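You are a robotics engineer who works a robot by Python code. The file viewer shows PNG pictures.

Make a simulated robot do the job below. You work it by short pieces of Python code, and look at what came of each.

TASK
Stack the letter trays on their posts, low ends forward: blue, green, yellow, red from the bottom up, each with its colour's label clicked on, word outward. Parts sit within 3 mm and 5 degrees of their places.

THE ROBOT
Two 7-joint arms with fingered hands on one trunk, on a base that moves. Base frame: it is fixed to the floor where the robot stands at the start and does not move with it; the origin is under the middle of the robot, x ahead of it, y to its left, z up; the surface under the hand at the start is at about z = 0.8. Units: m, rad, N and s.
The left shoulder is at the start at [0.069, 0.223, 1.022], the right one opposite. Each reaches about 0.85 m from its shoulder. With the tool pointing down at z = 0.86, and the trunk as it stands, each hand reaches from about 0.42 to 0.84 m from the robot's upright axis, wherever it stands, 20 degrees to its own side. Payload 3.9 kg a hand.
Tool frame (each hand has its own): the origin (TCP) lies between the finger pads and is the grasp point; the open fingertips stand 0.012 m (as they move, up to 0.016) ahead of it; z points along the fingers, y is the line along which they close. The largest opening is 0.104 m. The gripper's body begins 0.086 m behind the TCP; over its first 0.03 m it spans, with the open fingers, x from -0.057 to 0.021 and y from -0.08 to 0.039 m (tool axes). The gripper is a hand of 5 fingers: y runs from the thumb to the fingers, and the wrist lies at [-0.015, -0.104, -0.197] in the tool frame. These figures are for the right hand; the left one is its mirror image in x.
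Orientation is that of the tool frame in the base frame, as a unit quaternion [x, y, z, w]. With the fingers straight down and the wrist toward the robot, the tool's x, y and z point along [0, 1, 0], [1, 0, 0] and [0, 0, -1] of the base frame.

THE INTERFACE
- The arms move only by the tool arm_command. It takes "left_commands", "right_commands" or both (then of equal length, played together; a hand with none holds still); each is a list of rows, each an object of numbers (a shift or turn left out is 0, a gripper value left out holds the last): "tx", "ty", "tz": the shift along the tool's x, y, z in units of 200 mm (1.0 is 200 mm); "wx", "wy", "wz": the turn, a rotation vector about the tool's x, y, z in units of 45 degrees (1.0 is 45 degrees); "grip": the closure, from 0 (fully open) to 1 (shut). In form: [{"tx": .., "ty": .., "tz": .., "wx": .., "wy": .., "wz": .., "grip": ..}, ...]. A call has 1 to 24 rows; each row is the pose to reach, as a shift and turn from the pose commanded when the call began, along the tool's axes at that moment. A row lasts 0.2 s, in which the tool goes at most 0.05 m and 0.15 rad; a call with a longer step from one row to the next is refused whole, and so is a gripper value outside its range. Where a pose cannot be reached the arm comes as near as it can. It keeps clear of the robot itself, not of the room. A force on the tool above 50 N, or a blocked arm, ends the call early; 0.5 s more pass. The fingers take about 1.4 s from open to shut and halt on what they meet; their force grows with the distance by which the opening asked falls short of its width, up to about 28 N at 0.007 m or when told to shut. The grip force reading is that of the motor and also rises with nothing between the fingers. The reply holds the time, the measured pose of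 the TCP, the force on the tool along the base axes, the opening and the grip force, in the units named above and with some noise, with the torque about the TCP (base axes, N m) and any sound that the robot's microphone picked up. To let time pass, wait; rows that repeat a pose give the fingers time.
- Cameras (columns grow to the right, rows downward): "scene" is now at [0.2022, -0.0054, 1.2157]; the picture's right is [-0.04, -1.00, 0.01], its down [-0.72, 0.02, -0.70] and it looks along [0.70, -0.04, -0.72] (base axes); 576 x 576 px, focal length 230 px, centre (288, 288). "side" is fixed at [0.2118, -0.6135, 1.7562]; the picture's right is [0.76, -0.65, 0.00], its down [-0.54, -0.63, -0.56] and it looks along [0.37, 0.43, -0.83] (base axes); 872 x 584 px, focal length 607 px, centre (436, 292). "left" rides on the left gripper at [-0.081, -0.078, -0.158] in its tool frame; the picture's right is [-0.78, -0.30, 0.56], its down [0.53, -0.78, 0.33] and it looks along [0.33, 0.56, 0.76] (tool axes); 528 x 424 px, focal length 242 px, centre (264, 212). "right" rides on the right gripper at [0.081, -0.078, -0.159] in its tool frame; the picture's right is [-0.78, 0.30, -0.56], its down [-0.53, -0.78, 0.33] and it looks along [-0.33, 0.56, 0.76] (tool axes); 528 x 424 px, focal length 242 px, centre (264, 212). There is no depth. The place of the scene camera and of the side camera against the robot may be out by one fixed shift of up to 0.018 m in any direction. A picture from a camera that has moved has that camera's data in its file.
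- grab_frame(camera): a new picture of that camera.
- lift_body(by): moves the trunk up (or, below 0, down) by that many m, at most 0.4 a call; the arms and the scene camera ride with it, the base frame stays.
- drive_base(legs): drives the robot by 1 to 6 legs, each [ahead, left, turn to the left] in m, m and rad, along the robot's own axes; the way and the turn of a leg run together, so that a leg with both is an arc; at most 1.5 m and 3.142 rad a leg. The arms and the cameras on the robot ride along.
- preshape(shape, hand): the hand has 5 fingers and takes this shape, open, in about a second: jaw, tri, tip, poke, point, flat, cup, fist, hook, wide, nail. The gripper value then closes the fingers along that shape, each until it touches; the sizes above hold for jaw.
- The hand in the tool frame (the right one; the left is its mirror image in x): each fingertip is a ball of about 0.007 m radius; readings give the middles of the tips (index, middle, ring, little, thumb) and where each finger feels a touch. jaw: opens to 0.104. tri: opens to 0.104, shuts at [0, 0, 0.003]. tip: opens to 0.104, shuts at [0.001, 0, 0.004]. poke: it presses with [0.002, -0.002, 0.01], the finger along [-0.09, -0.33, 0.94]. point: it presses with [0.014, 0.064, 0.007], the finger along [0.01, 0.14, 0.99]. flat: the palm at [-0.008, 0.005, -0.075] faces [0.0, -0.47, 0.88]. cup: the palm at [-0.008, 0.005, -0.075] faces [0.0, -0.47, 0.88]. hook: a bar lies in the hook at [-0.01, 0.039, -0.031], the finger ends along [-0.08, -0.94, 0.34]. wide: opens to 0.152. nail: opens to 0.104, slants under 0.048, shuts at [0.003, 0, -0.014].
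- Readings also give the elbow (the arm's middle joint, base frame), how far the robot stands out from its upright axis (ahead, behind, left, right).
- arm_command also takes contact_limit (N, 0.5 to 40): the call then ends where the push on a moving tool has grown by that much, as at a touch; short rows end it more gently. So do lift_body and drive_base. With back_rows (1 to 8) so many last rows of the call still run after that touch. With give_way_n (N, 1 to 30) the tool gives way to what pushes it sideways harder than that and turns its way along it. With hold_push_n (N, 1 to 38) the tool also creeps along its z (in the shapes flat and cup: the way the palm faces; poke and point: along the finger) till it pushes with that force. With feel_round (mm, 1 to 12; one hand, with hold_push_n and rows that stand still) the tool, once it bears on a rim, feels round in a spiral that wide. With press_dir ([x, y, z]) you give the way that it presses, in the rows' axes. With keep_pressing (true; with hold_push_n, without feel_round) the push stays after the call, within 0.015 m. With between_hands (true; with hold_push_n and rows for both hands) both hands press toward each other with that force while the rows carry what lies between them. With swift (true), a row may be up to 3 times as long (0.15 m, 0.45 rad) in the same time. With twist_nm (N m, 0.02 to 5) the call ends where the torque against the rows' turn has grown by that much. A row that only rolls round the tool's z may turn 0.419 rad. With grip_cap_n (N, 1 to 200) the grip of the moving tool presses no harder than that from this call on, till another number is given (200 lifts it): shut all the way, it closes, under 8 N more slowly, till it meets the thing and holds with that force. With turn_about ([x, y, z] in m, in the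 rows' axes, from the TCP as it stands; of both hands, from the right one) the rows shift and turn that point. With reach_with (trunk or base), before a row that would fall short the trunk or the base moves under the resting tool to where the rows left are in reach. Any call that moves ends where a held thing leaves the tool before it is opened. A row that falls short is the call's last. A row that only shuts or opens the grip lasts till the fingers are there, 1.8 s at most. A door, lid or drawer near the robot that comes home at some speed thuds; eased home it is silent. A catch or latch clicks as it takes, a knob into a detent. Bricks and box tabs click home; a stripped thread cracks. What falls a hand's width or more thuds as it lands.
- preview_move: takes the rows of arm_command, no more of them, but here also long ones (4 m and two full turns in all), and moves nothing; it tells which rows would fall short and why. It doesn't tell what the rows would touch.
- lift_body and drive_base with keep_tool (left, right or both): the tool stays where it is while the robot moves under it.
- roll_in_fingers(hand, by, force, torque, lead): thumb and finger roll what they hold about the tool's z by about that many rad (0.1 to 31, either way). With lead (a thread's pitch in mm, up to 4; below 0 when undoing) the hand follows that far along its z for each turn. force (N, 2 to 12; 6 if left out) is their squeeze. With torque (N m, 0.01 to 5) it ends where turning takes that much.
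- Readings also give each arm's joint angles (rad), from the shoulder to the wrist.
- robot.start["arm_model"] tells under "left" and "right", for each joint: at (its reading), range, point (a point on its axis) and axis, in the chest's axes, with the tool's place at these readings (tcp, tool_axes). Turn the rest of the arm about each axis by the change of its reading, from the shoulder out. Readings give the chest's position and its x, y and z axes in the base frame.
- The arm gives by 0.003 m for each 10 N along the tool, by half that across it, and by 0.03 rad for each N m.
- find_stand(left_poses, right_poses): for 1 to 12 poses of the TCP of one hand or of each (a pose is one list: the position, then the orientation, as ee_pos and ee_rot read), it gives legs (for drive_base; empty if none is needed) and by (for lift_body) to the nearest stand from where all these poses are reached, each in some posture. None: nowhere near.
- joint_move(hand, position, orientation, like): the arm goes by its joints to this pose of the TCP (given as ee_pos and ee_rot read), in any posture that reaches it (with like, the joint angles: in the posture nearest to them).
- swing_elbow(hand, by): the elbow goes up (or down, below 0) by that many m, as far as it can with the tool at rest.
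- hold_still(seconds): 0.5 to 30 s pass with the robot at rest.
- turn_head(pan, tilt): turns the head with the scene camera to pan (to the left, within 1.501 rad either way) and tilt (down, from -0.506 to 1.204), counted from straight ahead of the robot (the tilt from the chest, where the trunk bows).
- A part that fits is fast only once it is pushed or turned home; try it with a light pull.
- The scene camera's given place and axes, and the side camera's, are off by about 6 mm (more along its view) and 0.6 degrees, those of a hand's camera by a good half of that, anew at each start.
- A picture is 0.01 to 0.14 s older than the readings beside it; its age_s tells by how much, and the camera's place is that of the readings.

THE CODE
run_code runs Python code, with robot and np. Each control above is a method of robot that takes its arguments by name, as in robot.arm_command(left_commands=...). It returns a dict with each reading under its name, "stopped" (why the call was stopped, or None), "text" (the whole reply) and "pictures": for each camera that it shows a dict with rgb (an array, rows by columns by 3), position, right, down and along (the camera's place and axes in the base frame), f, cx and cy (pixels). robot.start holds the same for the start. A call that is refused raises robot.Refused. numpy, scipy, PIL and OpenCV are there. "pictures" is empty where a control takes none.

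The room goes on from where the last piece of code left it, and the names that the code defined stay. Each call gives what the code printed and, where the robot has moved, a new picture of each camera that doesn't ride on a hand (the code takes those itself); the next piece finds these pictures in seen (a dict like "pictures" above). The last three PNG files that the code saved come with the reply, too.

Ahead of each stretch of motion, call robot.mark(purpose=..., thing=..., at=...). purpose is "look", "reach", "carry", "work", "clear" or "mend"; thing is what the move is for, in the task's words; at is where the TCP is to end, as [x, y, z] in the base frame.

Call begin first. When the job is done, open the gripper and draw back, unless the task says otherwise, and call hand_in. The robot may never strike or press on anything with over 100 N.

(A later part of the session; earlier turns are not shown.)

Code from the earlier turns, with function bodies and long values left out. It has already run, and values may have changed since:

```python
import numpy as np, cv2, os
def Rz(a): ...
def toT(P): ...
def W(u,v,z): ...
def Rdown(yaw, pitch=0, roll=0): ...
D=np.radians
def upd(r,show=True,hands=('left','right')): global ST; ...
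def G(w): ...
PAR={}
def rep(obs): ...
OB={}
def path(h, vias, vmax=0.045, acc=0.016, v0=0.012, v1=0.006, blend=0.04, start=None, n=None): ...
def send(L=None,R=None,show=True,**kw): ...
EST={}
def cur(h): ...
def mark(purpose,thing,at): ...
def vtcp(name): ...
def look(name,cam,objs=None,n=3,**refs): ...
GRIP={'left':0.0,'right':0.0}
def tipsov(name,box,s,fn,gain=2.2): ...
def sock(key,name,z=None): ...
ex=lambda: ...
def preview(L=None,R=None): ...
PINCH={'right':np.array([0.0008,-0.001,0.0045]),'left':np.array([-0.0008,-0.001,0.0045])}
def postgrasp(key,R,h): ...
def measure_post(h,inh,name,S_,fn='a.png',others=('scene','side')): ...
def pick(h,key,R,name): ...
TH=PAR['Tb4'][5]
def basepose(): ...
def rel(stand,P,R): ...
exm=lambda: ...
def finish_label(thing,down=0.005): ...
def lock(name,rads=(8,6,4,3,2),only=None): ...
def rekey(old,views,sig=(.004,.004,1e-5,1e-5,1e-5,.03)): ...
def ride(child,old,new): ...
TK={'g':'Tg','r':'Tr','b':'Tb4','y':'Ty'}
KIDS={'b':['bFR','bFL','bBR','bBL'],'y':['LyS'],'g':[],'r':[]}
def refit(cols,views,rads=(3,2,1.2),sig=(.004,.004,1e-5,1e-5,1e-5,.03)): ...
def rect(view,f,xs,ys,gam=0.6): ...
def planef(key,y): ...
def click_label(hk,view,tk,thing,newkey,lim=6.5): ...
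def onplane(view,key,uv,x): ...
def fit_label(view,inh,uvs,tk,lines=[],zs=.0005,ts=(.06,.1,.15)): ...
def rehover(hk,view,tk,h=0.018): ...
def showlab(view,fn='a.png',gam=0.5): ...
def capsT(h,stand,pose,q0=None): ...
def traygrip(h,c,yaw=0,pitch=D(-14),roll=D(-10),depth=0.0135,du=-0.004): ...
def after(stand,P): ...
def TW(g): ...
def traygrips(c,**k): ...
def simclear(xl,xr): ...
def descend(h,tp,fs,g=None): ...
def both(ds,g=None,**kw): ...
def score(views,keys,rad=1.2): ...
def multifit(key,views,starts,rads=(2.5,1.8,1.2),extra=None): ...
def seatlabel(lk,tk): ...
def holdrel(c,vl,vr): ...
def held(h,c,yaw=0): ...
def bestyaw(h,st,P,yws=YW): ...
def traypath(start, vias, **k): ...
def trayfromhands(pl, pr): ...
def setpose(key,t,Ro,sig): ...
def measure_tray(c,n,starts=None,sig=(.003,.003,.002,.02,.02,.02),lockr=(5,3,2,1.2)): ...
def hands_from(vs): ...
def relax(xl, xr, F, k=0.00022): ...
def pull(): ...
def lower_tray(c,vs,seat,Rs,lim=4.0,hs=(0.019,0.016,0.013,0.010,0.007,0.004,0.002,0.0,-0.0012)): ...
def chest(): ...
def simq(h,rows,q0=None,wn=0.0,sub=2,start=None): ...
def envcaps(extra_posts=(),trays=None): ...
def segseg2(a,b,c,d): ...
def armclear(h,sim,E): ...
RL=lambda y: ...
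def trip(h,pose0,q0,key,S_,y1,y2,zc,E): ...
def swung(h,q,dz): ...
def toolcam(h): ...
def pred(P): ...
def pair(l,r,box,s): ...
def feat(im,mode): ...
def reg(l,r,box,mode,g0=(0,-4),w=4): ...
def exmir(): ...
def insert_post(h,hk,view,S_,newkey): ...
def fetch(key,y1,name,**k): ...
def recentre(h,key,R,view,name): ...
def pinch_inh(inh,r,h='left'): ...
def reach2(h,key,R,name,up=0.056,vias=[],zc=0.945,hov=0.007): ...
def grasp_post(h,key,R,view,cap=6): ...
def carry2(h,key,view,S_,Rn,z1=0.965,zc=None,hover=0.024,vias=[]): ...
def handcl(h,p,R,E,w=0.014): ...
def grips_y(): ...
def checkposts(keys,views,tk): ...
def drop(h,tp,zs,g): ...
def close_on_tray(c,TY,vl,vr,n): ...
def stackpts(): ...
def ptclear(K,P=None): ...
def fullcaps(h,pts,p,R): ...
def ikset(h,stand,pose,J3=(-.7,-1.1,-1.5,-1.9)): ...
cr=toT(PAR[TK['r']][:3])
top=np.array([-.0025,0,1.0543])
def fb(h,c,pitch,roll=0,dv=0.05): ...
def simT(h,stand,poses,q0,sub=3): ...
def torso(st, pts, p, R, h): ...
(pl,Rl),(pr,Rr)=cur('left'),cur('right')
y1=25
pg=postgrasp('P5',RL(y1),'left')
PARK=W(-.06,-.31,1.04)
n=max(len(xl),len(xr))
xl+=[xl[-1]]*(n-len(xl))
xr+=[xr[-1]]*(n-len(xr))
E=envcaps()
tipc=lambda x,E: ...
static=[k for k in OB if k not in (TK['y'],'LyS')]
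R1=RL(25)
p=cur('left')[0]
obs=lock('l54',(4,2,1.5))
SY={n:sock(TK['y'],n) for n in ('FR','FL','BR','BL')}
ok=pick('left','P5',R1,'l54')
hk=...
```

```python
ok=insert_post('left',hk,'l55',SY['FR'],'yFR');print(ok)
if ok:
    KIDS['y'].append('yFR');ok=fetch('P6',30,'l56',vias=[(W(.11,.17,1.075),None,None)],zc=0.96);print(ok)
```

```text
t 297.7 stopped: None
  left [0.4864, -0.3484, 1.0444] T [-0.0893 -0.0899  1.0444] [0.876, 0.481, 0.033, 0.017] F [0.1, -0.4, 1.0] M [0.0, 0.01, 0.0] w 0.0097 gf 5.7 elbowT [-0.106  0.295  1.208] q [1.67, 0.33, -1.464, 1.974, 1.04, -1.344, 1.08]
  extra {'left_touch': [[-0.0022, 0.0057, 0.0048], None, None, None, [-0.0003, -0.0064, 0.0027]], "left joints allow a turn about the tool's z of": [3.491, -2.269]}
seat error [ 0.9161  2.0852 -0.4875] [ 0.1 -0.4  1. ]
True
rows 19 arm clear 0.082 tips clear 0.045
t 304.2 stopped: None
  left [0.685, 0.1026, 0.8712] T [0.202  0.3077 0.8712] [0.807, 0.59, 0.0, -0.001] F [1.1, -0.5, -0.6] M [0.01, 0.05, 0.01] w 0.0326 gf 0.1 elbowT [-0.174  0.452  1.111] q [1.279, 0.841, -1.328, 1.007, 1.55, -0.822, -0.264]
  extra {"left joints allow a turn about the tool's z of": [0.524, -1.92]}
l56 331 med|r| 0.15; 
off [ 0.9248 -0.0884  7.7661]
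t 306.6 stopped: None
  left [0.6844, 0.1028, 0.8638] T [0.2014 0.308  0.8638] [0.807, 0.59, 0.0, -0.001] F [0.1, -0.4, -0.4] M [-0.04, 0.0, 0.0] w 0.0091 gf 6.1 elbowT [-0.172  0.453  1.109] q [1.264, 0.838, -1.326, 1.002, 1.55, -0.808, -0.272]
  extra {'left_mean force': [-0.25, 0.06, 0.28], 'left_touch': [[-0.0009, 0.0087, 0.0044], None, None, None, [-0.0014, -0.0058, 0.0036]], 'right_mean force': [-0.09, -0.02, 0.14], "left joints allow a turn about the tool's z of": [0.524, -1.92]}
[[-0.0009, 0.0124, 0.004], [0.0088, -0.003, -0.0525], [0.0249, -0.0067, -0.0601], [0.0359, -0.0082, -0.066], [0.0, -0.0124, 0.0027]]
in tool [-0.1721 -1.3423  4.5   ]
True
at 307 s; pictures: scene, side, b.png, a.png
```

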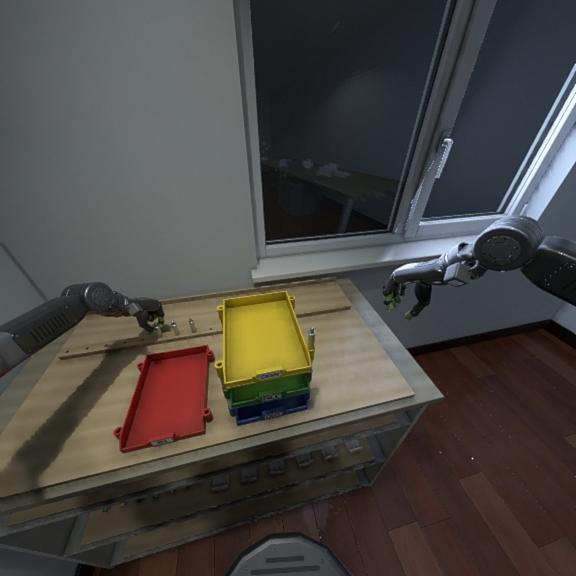

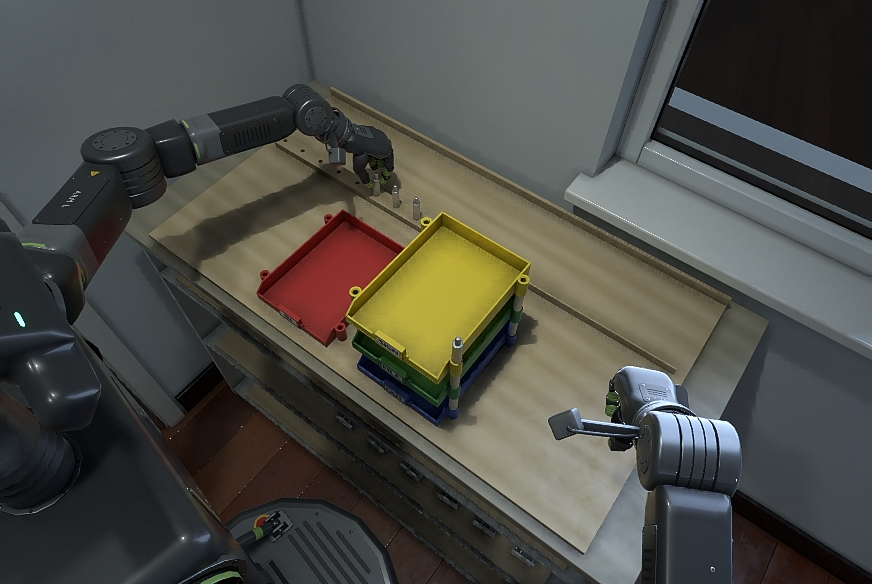

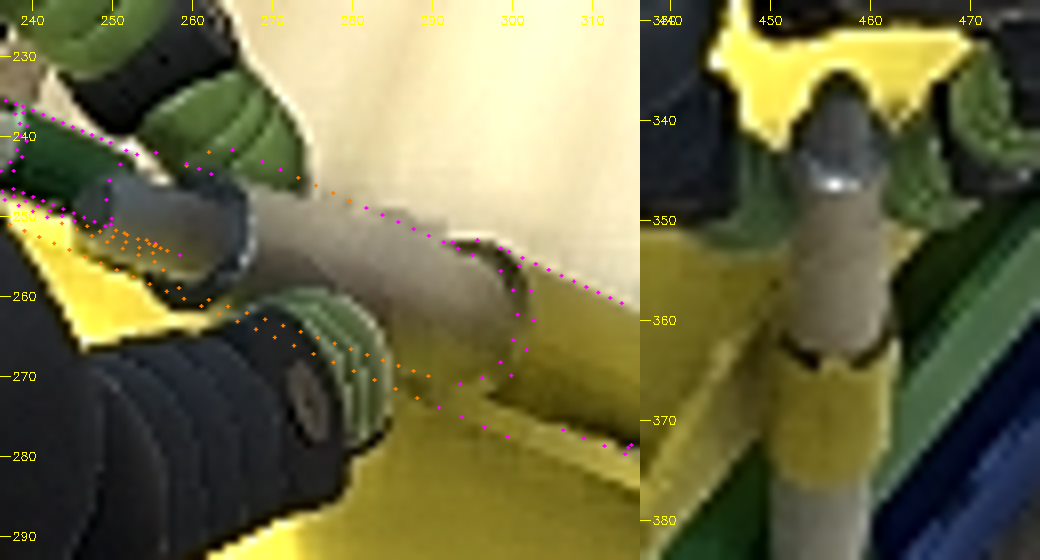

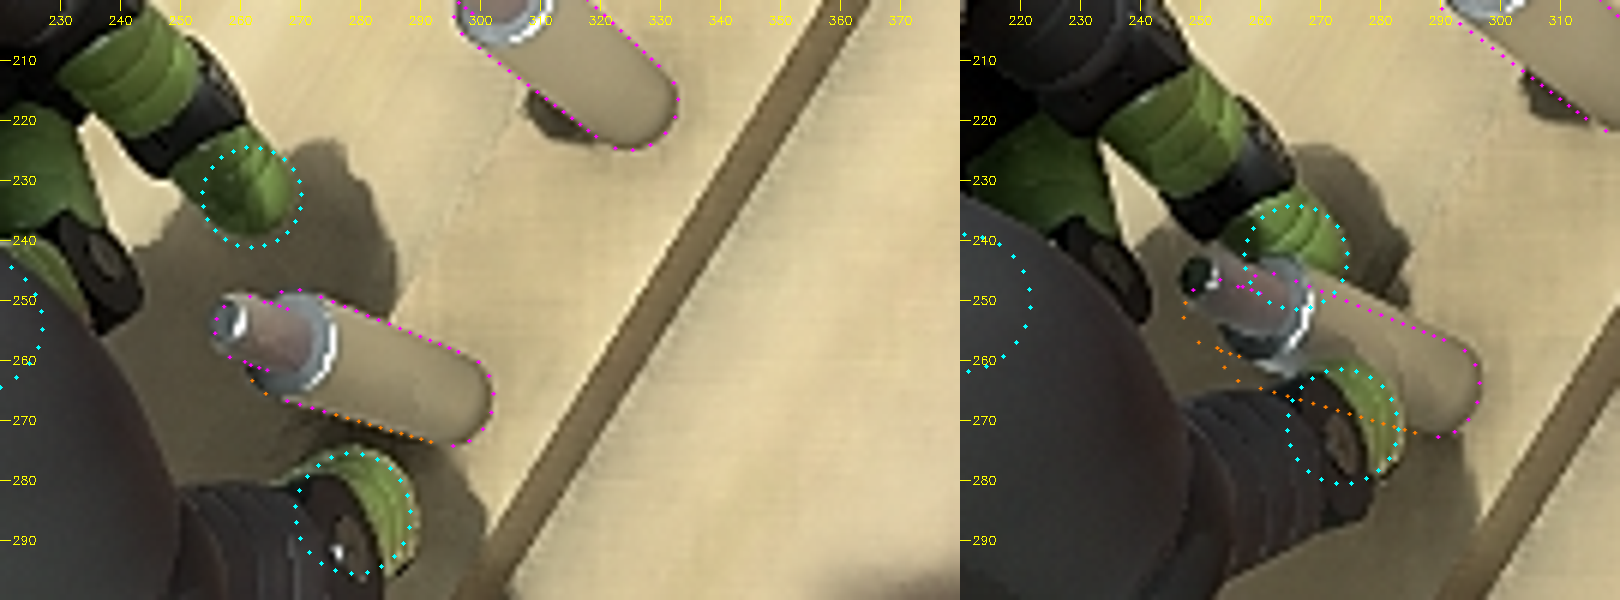

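```python
PINCH['left']=np.array([-0.0007,0.0002,0.0045])
inh,r=carry2('left','P6','l56g',SY['BR'],RL(45),z1=0.985,zc=1.094,vias=[(W(.16,.17,1.094),None,None)])
hk=measure_post('left',pinch_inh(inh,r),'l57',SY['BR'])
```

```text
rows 18 arm clear 0.106 post clear 0.031 every row is in reach
t 311.4 stopped: None
  left [0.6539, -0.3158, 1.0665] T [ 0.0813 -0.0942  1.0665] [0.877, 0.48, 0.0, 0.001] F [0.7, -0.4, -0.3] M [-0.02, -0.01, 0.01] w 0.0101 gf 6.9 elbowT [-0.105  0.265  1.208] q [1.674, 0.236, -1.407, 1.262, 1.306, -1.171, 0.456]
  extra {'left_touch': [[-0.0005, 0.0076, 0.0042], None, None, None, [-0.0015, -0.006, 0.0035]], "left joints allow a turn about the tool's z of": [1.047, -1.745]}
l57 45 med|r| 0.17; scenel57 28 med|r| 0.24; sidel57 39 med|r| 0.20; 
tip-socket [-3.3644 -1.6123 10.0038] axis [ 0.0766 -0.0192  0.9969] sd [0.2532 0.1331 0.3613 3.4075 5.6404 0.1   ] in tool [-1.2826  0.9462  4.5   ] [-0.1757  1.575  35.2103]
at 311 s; pictures: scene, side, a.png
```

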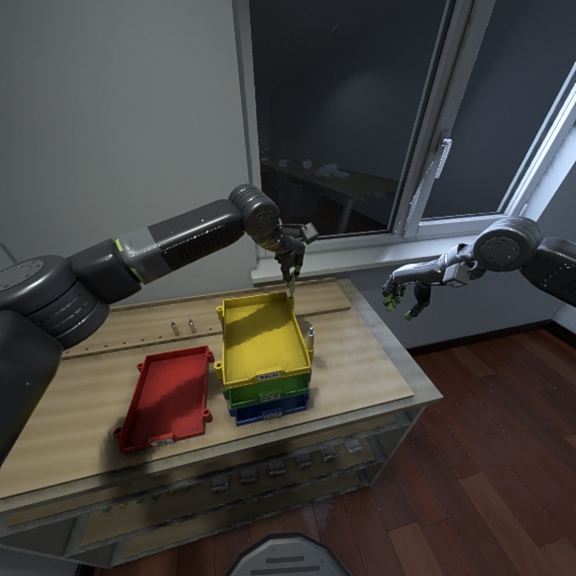

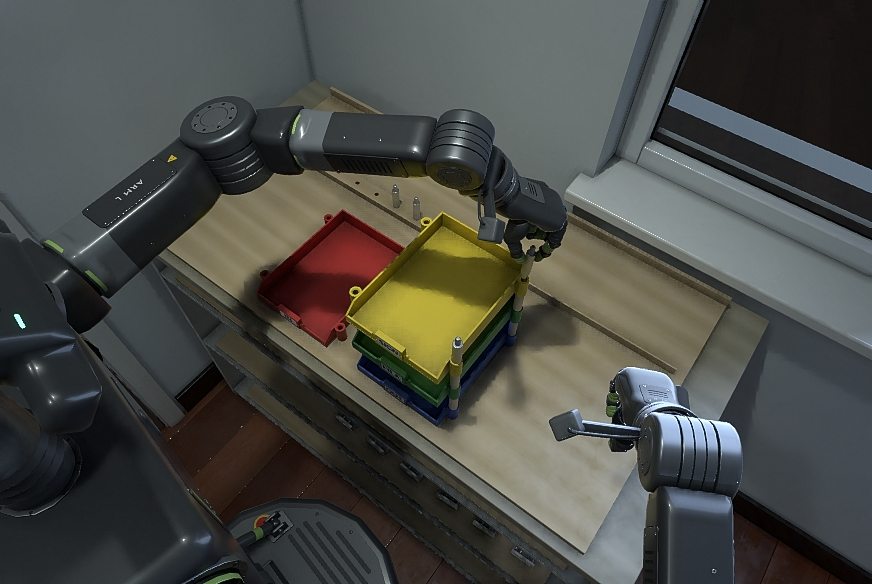

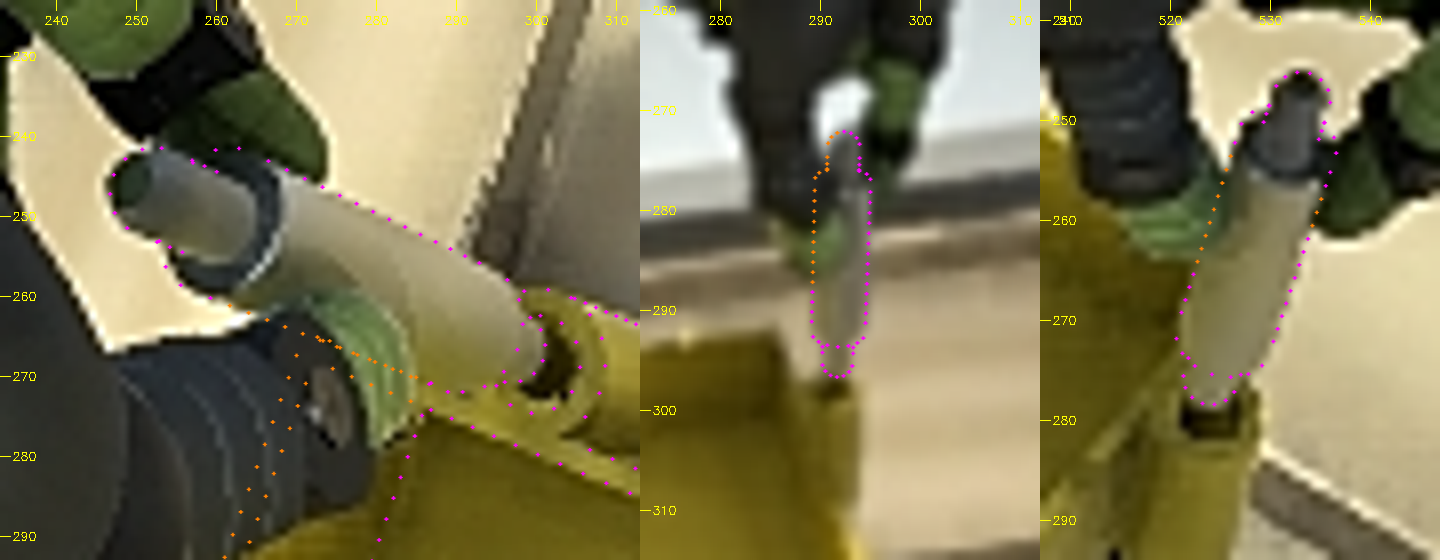

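```python
ok=insert_post('left',hk,'l57',SY['BR'],'yBR');print(ok)
if ok:
    KIDS['y'].append('yBR');ok=fetch('P7',35,'l58',vias=[(W(.165,.15,1.075),None,None)],zc=0.975);print(ok)
```

```text
t 313.5 stopped: None
  left [0.6538, -0.3129, 1.0429] T [ 0.0819 -0.0913  1.0429] [0.877, 0.479, 0.031, 0.026] F [-0.3, 0.2, 2.7] M [0.02, -0.03, 0.01] w 0.0097 gf 6.2 elbowT [-0.106  0.284  1.196] q [1.635, 0.29, -1.454, 1.374, 1.197, -1.073, 0.545]
  extra {'left_touch': [[-0.001, 0.0075, 0.0042], None, None, None, [-0.0019, -0.0056, 0.0035]], "left joints allow a turn about the tool's z of": [1.222, -1.92]}
seat error [-0.218   0.4235  1.8388] [-0.3  0.2  2.7]
False
at 313 s; pictures: scene, side, b.png
```

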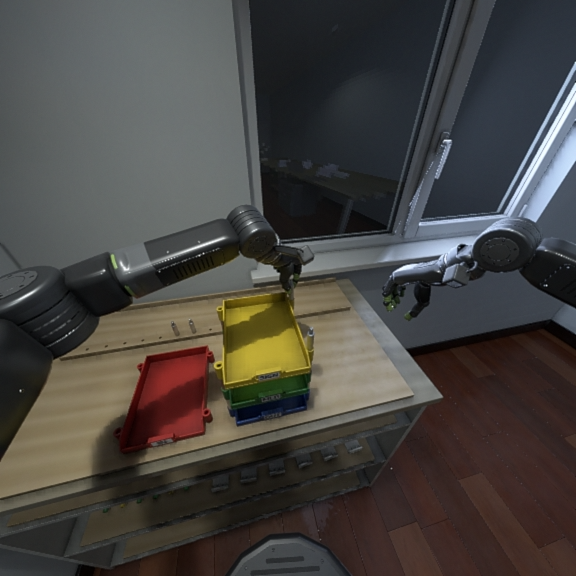

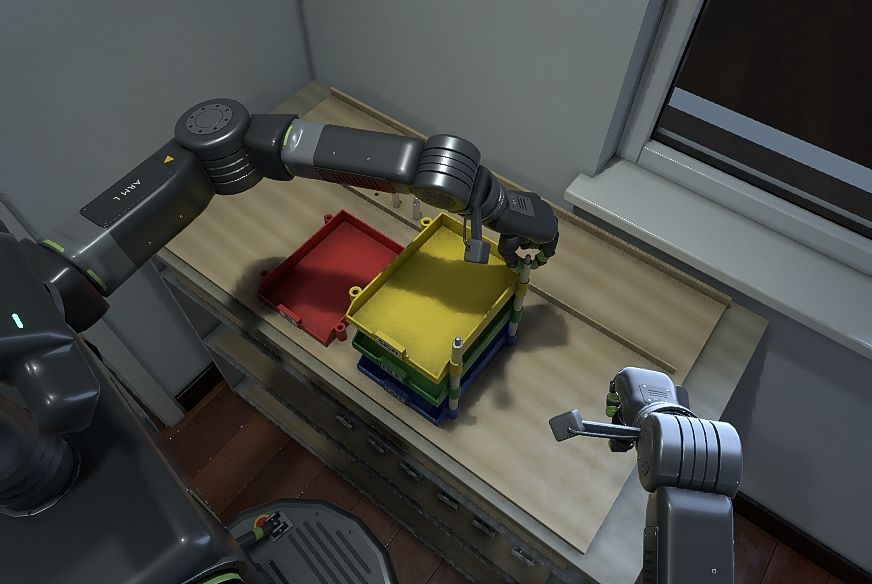

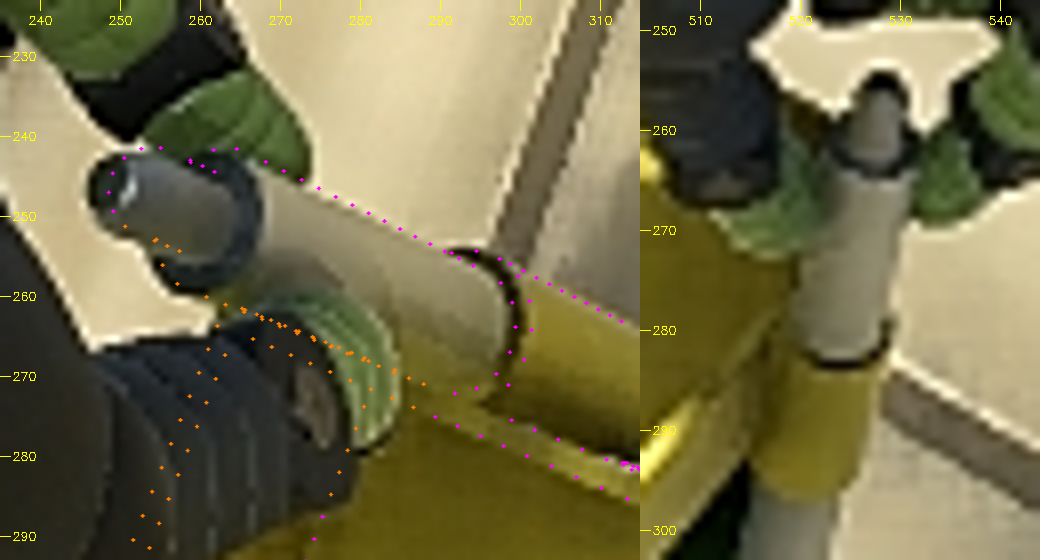

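```python
OB['yBR']='post';KIDS['y'].append('yBR');ok=fetch('P7',35,'l58',vias=[(W(.165,.15,1.075),None,None)],zc=0.975);print(ok)
```

```text
rows 17 arm clear 0.082 tips clear 0.042
t 319.5 stopped: None
  left [0.6912, 0.0531, 0.8656] T [0.1973 0.258  0.8656] [0.832, 0.555, -0.003, 0.0] F [-0.2, -0.2, 0.3] M [-0.04, 0.04, -0.01] w 0.0316 gf 0.1 elbowT [-0.161  0.433  1.105] q [1.272, 0.77, -1.328, 1.019, 1.532, -0.827, -0.271]
  extra {"left joints allow a turn about the tool's z of": [0.524, -2.094]}
l58 321 med|r| 0.15; 
off [-2.0861  0.6441  2.2555]
t 322.0 stopped: None
  left [0.6957, 0.0518, 0.8664] T [0.2014 0.2558 0.8664] [0.832, 0.555, -0.004, 0.0] F [0.0, 1.0, -0.1] M [0.01, 0.0, 0.0] w 0.0097 gf 6.2 elbowT [-0.16   0.429  1.103] q [1.272, 0.757, -1.326, 1.002, 1.534, -0.827, -0.278]
  extra {'left_mean force': [0.06, 0.04, 0.24], 'left_touch': [[-0.0006, 0.0051, 0.0043], None, None, None, [0.0, -0.0088, 0.0021]], 'right_mean force': [0.08, -0.1, -0.03], "left joints allow a turn about the tool's z of": [0.524, -2.094]}
[[-0.0009, 0.0098, 0.0039], [0.0076, -0.0033, -0.0518], [0.0257, -0.007, -0.0599], [0.0366, -0.0071, -0.0674], [0.0003, -0.0139, 0.0032]]
in tool [ 0.3983 -1.3467  4.5   ]
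True
at 322 s; pictures: scene, side, a.png
```

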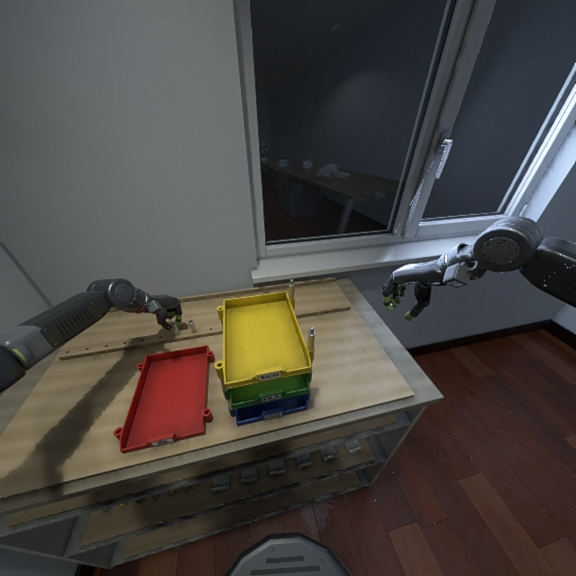

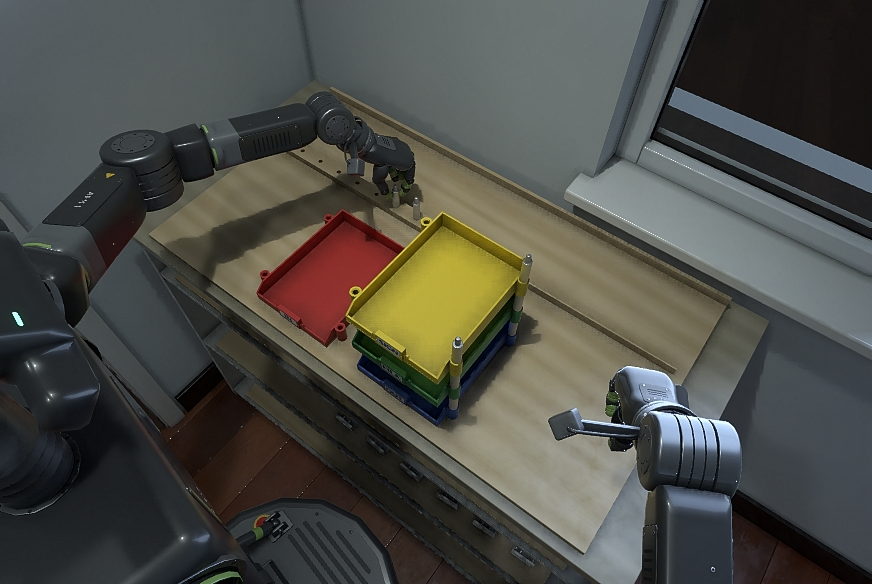

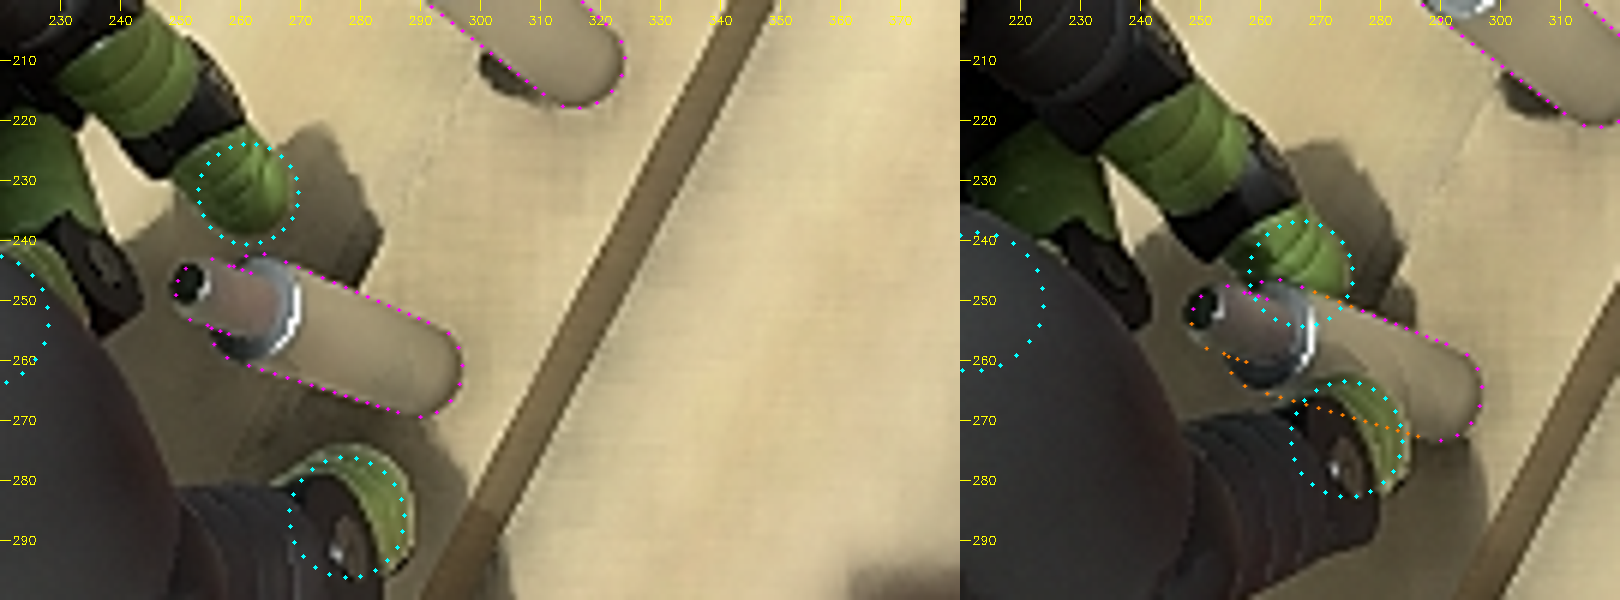

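```python
inh,r=carry2('left','P7','l58g',SY['FL'],RL(45),z1=0.975,zc=1.094,vias=[(W(.05,.175,1.094),None,None)])
hk=measure_post('left',pinch_inh(inh,r),'l59',SY['FL'])
```

```text
rows 16 arm clear 0.108 post clear 0.034 every row is in reach
t 326.3 stopped: None
  left [0.449, -0.1737, 1.0683] T [-0.0881  0.0888  1.0683] [0.877, 0.481, -0.001, -0.001] F [-0.4, -0.4, -0.3] M [-0.02, -0.02, 0.03] w 0.0089 gf 6.1 elbowT [-0.178  0.467  1.206] q [1.695, 0.911, -1.346, 2.251, 1.354, -1.297, 0.785]
  extra {'left_touch': [[-0.0001, 0.0051, 0.0035], None, None, None, [-0.0009, -0.0092, 0.0029]], "left joints allow a turn about the tool's z of": [3.665, -2.793]}
l59 38 med|r| 0.14; scenel59 37 med|r| 0.42; sidel59 32 med|r| 0.24; 
tip-socket [-0.7915 -1.1392 11.0172] axis [0.0071 0.0072 0.9999] sd [0.2077 0.1389 0.3132 3.936  5.3039 0.1   ] in tool [ 0.2433 -1.1833  4.5   ] [ 0.5557 -0.95   37.2885]
at 326 s; pictures: scene, side, a.png
```

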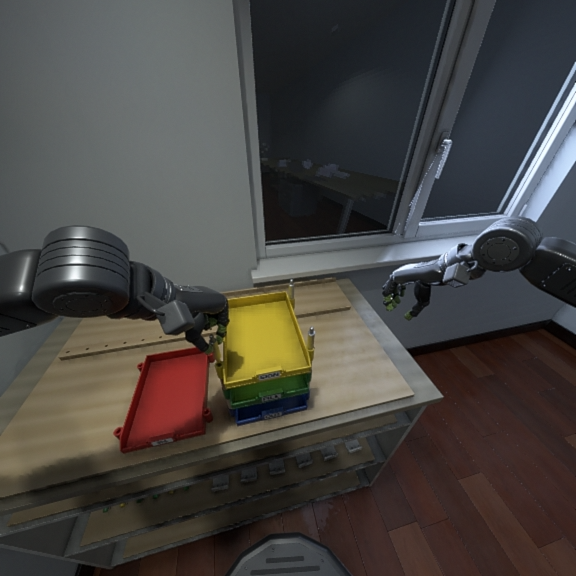

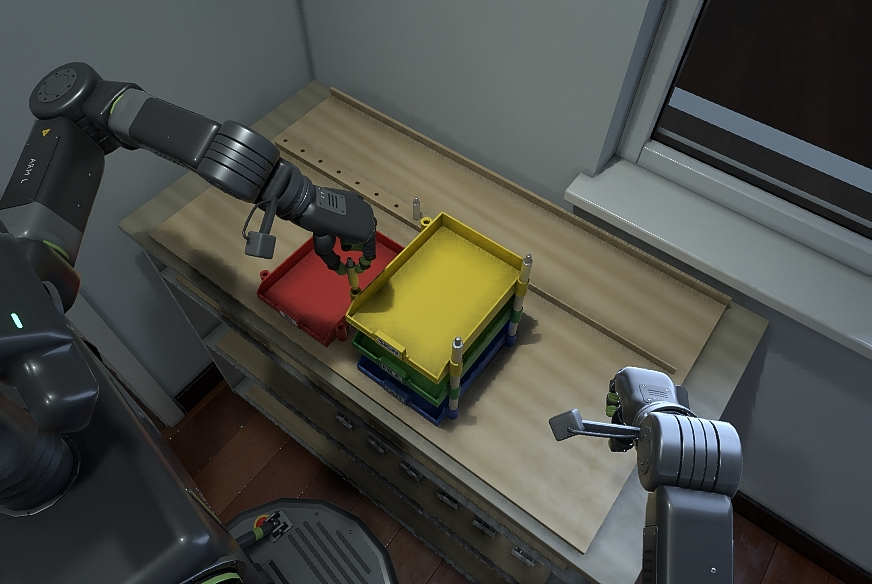

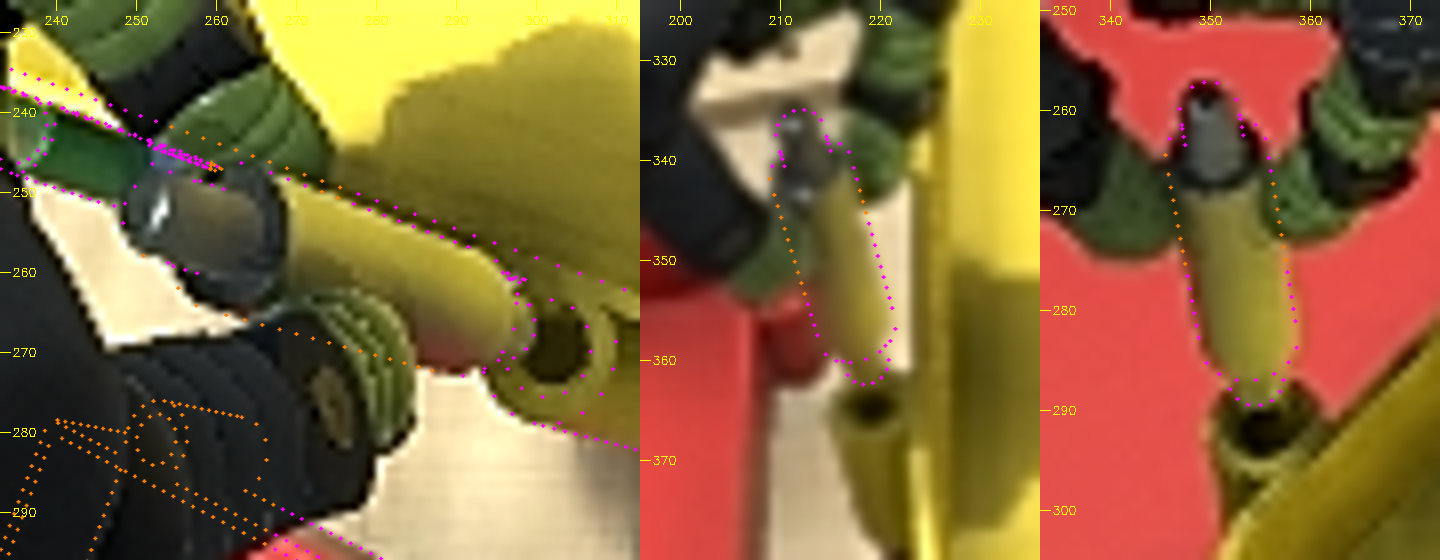

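```python
PINCH['left']=np.array([-0.0007,-0.0002,0.0045])
ok=insert_post('left',hk,'l59',SY['FL'],'yFL');print(ok)
if ok:
    KIDS['y'].append('yFL');ok=fetch('P8',48,'l60',vias=[(W(.08,.175,1.075),None,None)],zc=0.985);print(ok)
```

```text
t 329.1 stopped: stopped in row 10 (left hand): the force on the tool changed by as much as was asked; the commanded pose now lies on the row's line, as far along as the tool got
  left [0.451, -0.1719, 1.0441] T [-0.0857  0.0901  1.0441] [0.877, 0.481, 0.006, -0.002] F [0.4, 0.2, 0.6] M [-0.03, 0.01, -0.03] w 0.009 gf 6.3 elbowT [-0.177  0.475  1.193] q [1.639, 0.923, -1.375, 2.276, 1.271, -1.265, 0.798]
  extra {'left_touch': [[-0.0005, 0.0043, 0.0046], None, None, None, [-0.0015, -0.0091, 0.0033]], "left joints allow a turn about the tool's z of": [3.665, -2.793], 'stopped in row 10 (left hand)': "the force on the tool changed by as much as was asked; the commanded pose now lies on the row's line, as far along as the tool got"}
seat error [ 0.8211  1.0308 -0.1934] [0.4 0.2 0.6]
True
rows 15 arm clear 0.082 tips clear 0.048
t 334.3 stopped: None
  left [0.7034, 0.0028, 0.8702] T [0.1984 0.2062 0.8702] [0.889, 0.458, 0.0, 0.001] F [-0.2, -0.9, 0.4] M [0.0, -0.01, 0.0] w 0.031 gf 0.1 elbowT [-0.143  0.402  1.102] q [1.3, 0.658, -1.316, 0.918, 1.66, -0.895, -0.541]
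  extra {"left joints allow a turn about the tool's z of": [0.349, -2.094]}
l60 405 med|r| 0.21; 
off [-1.6039  1.4714  6.6134]
t 337.0 stopped: None
  left [0.7064, 0.0019, 0.8668] T [0.2011 0.2047 0.8668] [0.889, 0.458, 0.0, 0.001] F [0.2, -0.3, 0.1] M [-0.02, 0.01, -0.05] w 0.007 gf 6.1 elbowT [-0.143  0.397  1.102] q [1.293, 0.642, -1.312, 0.894, 1.662, -0.89, -0.555]
  extra {'left_mean force': [-0.04, -0.18, 0.08], 'left_touch': [[-0.0011, 0.0043, 0.0055], None, None, None, [0.0002, -0.008, 0.0027]], 'right_mean force': [0.05, -0.05, 0.19], "left joints allow a turn about the tool's z of": [0.349, -2.094]}
[[-0.001, 0.0106, 0.0047], [0.0087, -0.0044, -0.0537], [0.0236, -0.0067, -0.0617], [0.0346, -0.0084, -0.0669], [-0.0001, -0.0133, 0.0039]]
in tool [-1.0218 -0.6644  4.5   ]
True
at 337 s; pictures: scene, side, b.png, a.png
```

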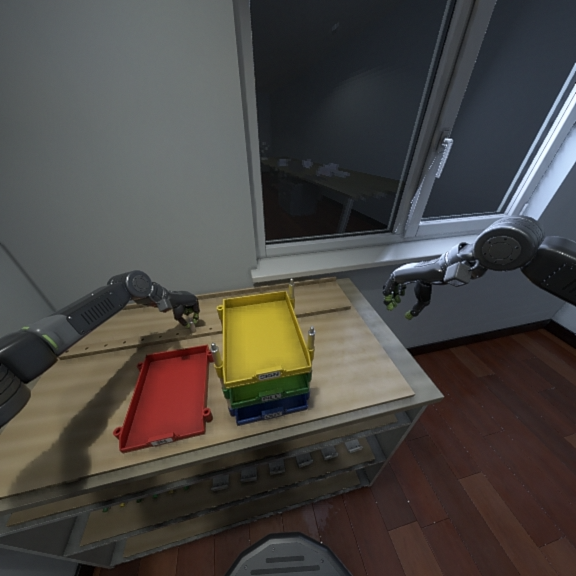

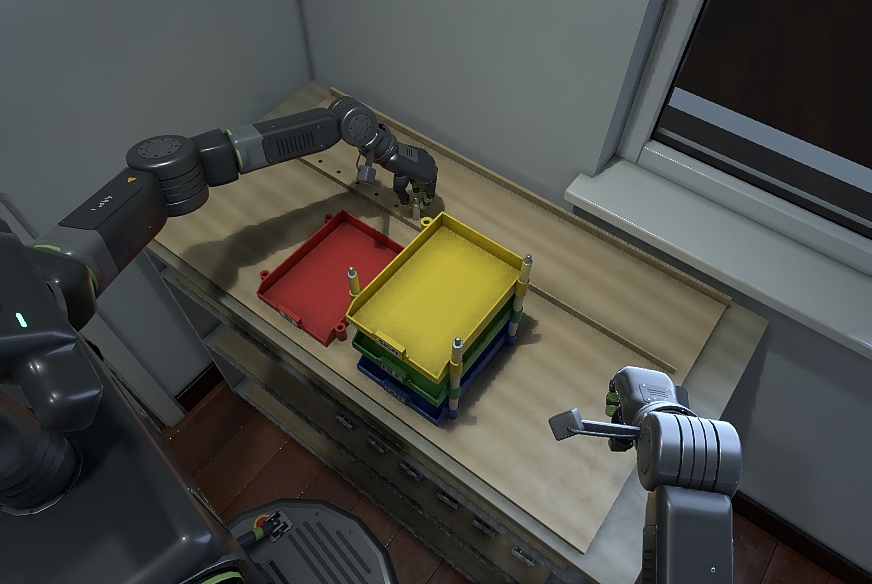

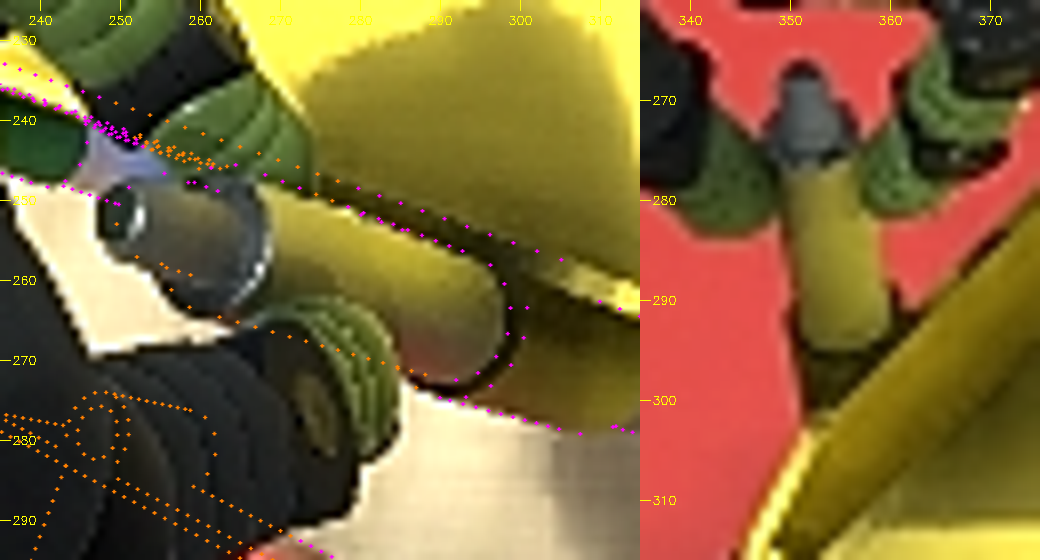

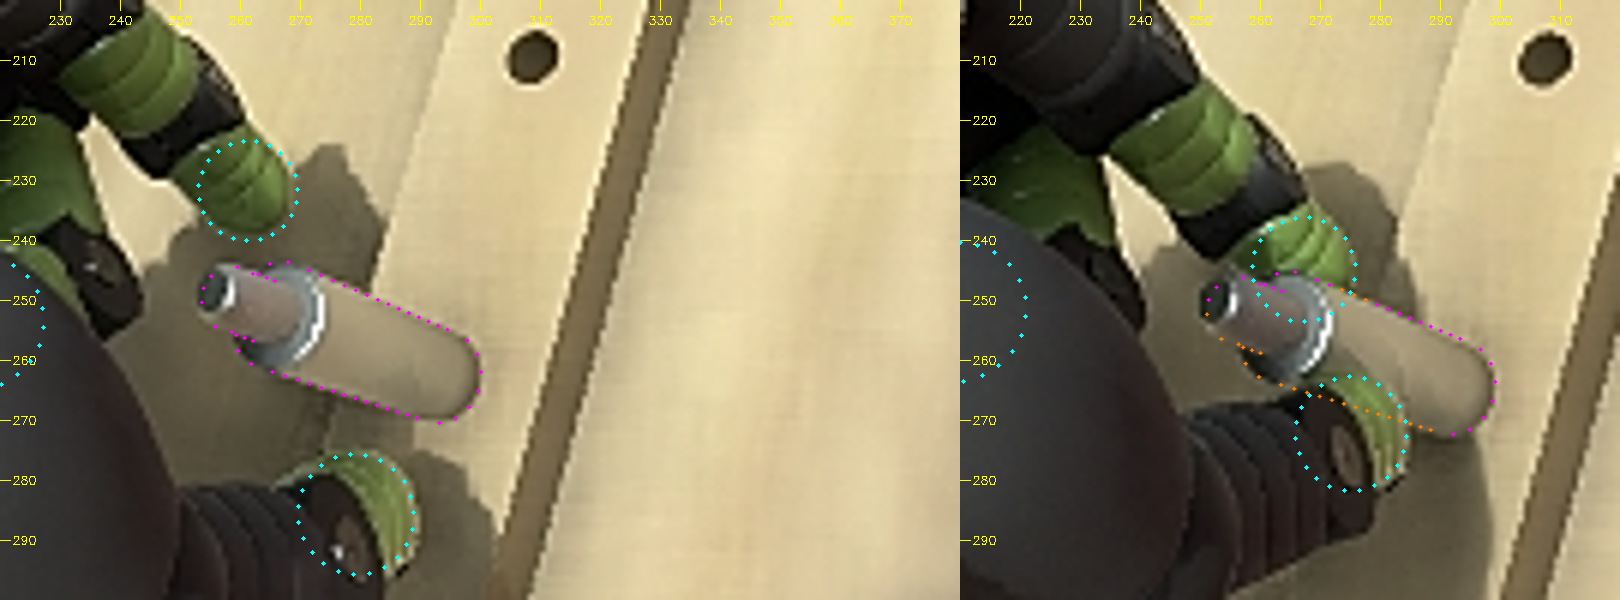

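```python
inh,r=carry2('left','P8','l60g',SY['BL'],RL(45),z1=1.0,zc=1.094,vias=[(W(.16,.165,1.096),None,None)])
hk=measure_post('left',pinch_inh(inh,r),'l61',SY['BL'])
```

```text
rows 13 arm clear 0.099 post clear 0.036 every row is in reach
t 340.0 stopped: None
  left [0.6175, -0.1367, 1.0691] T [0.0844 0.0886 1.0691] [0.876, 0.481, 0.0, -0.002] F [0.8, 0.3, 0.6] M [0.03, 0.02, 0.01] w 0.0063 gf 5.6 elbowT [-0.143  0.419  1.198] q [1.67, 0.726, -1.384, 1.59, 1.447, -1.18, 0.288]
  extra {'left_touch': [[-0.0009, 0.0047, 0.0057], None, None, None, [0.0001, -0.0079, 0.0026]], "left joints allow a turn about the tool's z of": [1.571, -2.793]}
l61 44 med|r| 0.18; scenel61 37 med|r| 0.46; sidel61 41 med|r| 0.19; 
tip-socket [-1.4966 -0.8763 10.8557] axis [ 0.0511 -0.0277  0.9983] sd [0.2092 0.1374 0.3133 3.5748 5.4633 0.1   ] in tool [-0.6302 -0.7263  4.5   ] [-1.0069 -0.375  38.9208]
at 340 s; pictures: scene, side, a.png
```

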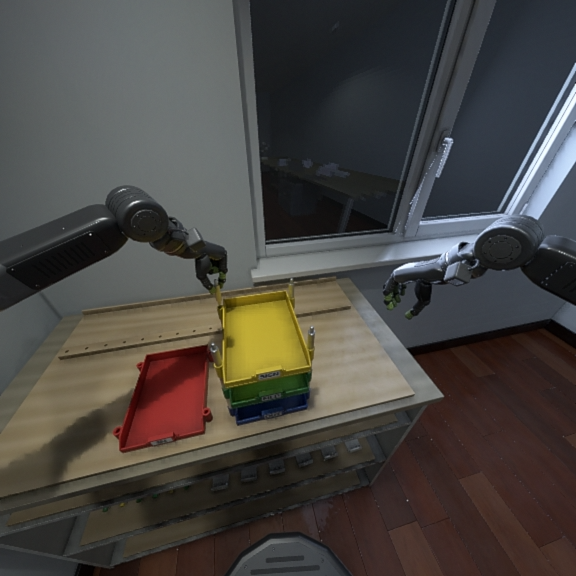

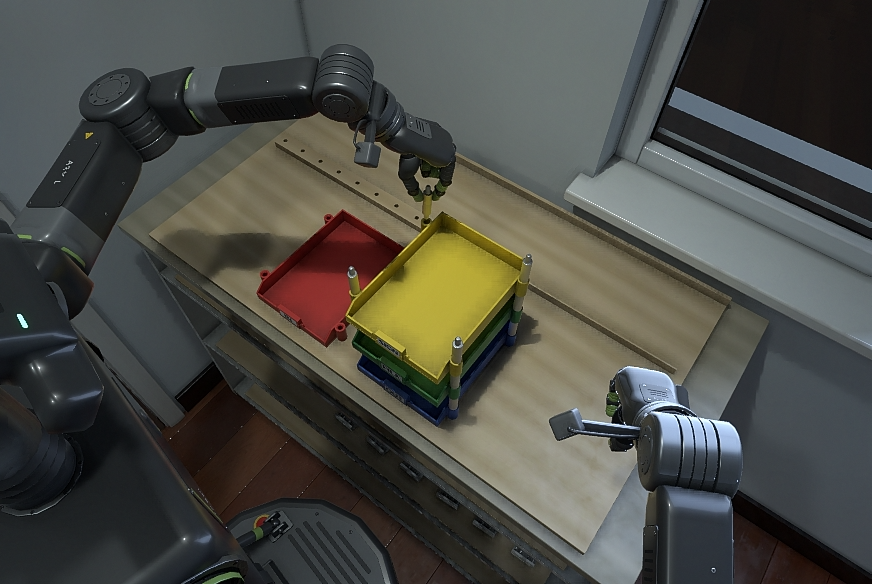

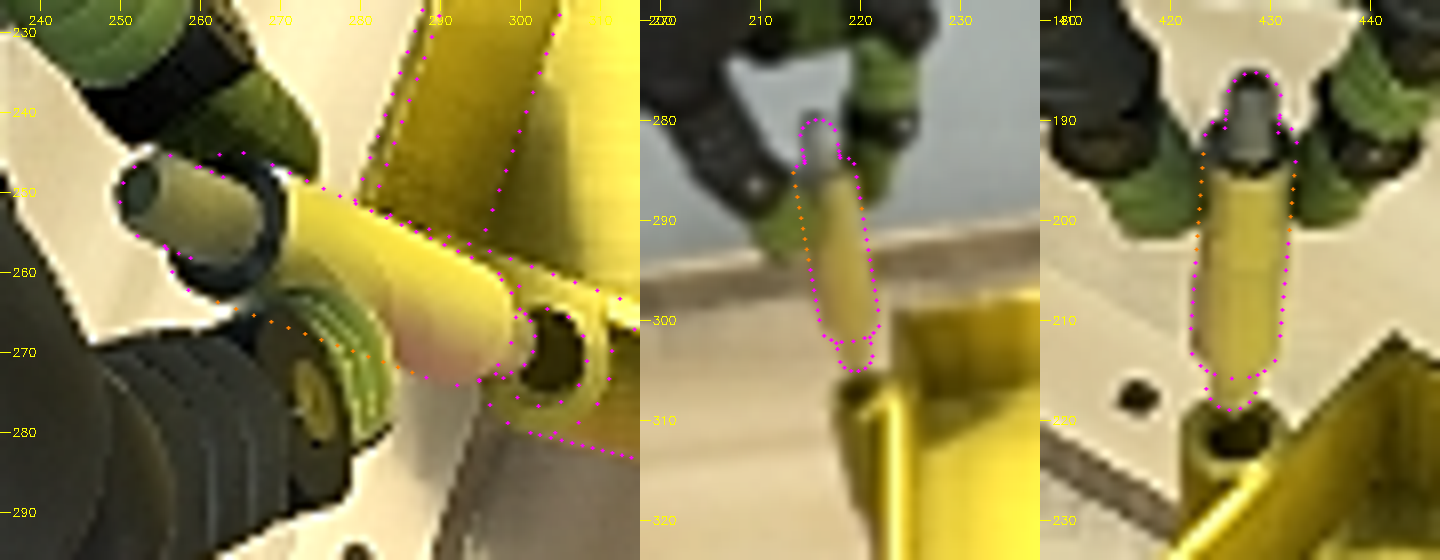

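```python
ok=insert_post('left',hk,'l61',SY['BL'],'yBL');print(ok)
b,h0=basepose();bt=toT(np.r_[b,0]);NOW=(bt[0],bt[1],h0-TH);print(NOW)
for st in (NOW,(-.54,.09,-.08)):
    seq=[fb('right',c,0) for c in (top+[0,0,.06],cr+[0,0,.29],cr+[0,0,.14],cr,cr+[0,0,.275],top+[0,0,.03],top)]
    t=preview(R=[rel(st,g[:3],g[3]) for g in seq]);print(st,t[:700])
```

```text
t 342.7 stopped: stopped in row 10 (left hand): the force on the tool changed by as much as was asked; the commanded pose now lies on the row's line, as far along as the tool got
  left [0.617, -0.1343, 1.0452] T [0.0845 0.091  1.0452] [0.876, 0.481, 0.015, 0.024] F [-0.1, 0.3, 2.1] M [0.02, -0.03, -0.02] w 0.0068 gf 6.6 elbowT [-0.152  0.435  1.18 ] q [1.604, 0.777, -1.382, 1.662, 1.375, -1.084, 0.316]
  extra {'left_touch': [[-0.0021, 0.0055, 0.0039], None, None, None, [0.0002, -0.009, 0.0031]], "left joints allow a turn about the tool's z of": [1.92, -2.967], 'stopped in row 10 (left hand)': "the force on the tool changed by as much as was asked; the commanded pose now lies on the row's line, as far along as the tool got"}
seat error [ 0.9226  0.0038 -0.2828] [-0.1  0.3  2.1]
True
(np.float64(-0.49431442617715055), np.float64(0.04959562594276712), np.float64(-0.18118259228362474))
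(np.float64(-0.49431442617715055), np.float64(0.04959562594276712), np.float64(-0.18118259228362474)) every row is in reach
right fingertips at the last pose, as now bent (base frame): [[0.467, -0.305, 1.064], [0.47, -0.322, 1.064], [0.475, -0.338, 1.068], [0.48, -0.352, 1.08], [0.428, -0.32, 1.065]]
(-0.54, 0.09, -0.08) every row is in reach
right fingertips at the last pose, as now bent (base frame): [[0.514, -0.381, 1.065], [0.516, -0.398, 1.065], [0.519, -0.415, 1.069], [0.523, -0.429, 1.081], [0.474, -0.392, 1.065]]
at 343 s; pictures: scene, side, b.png
```

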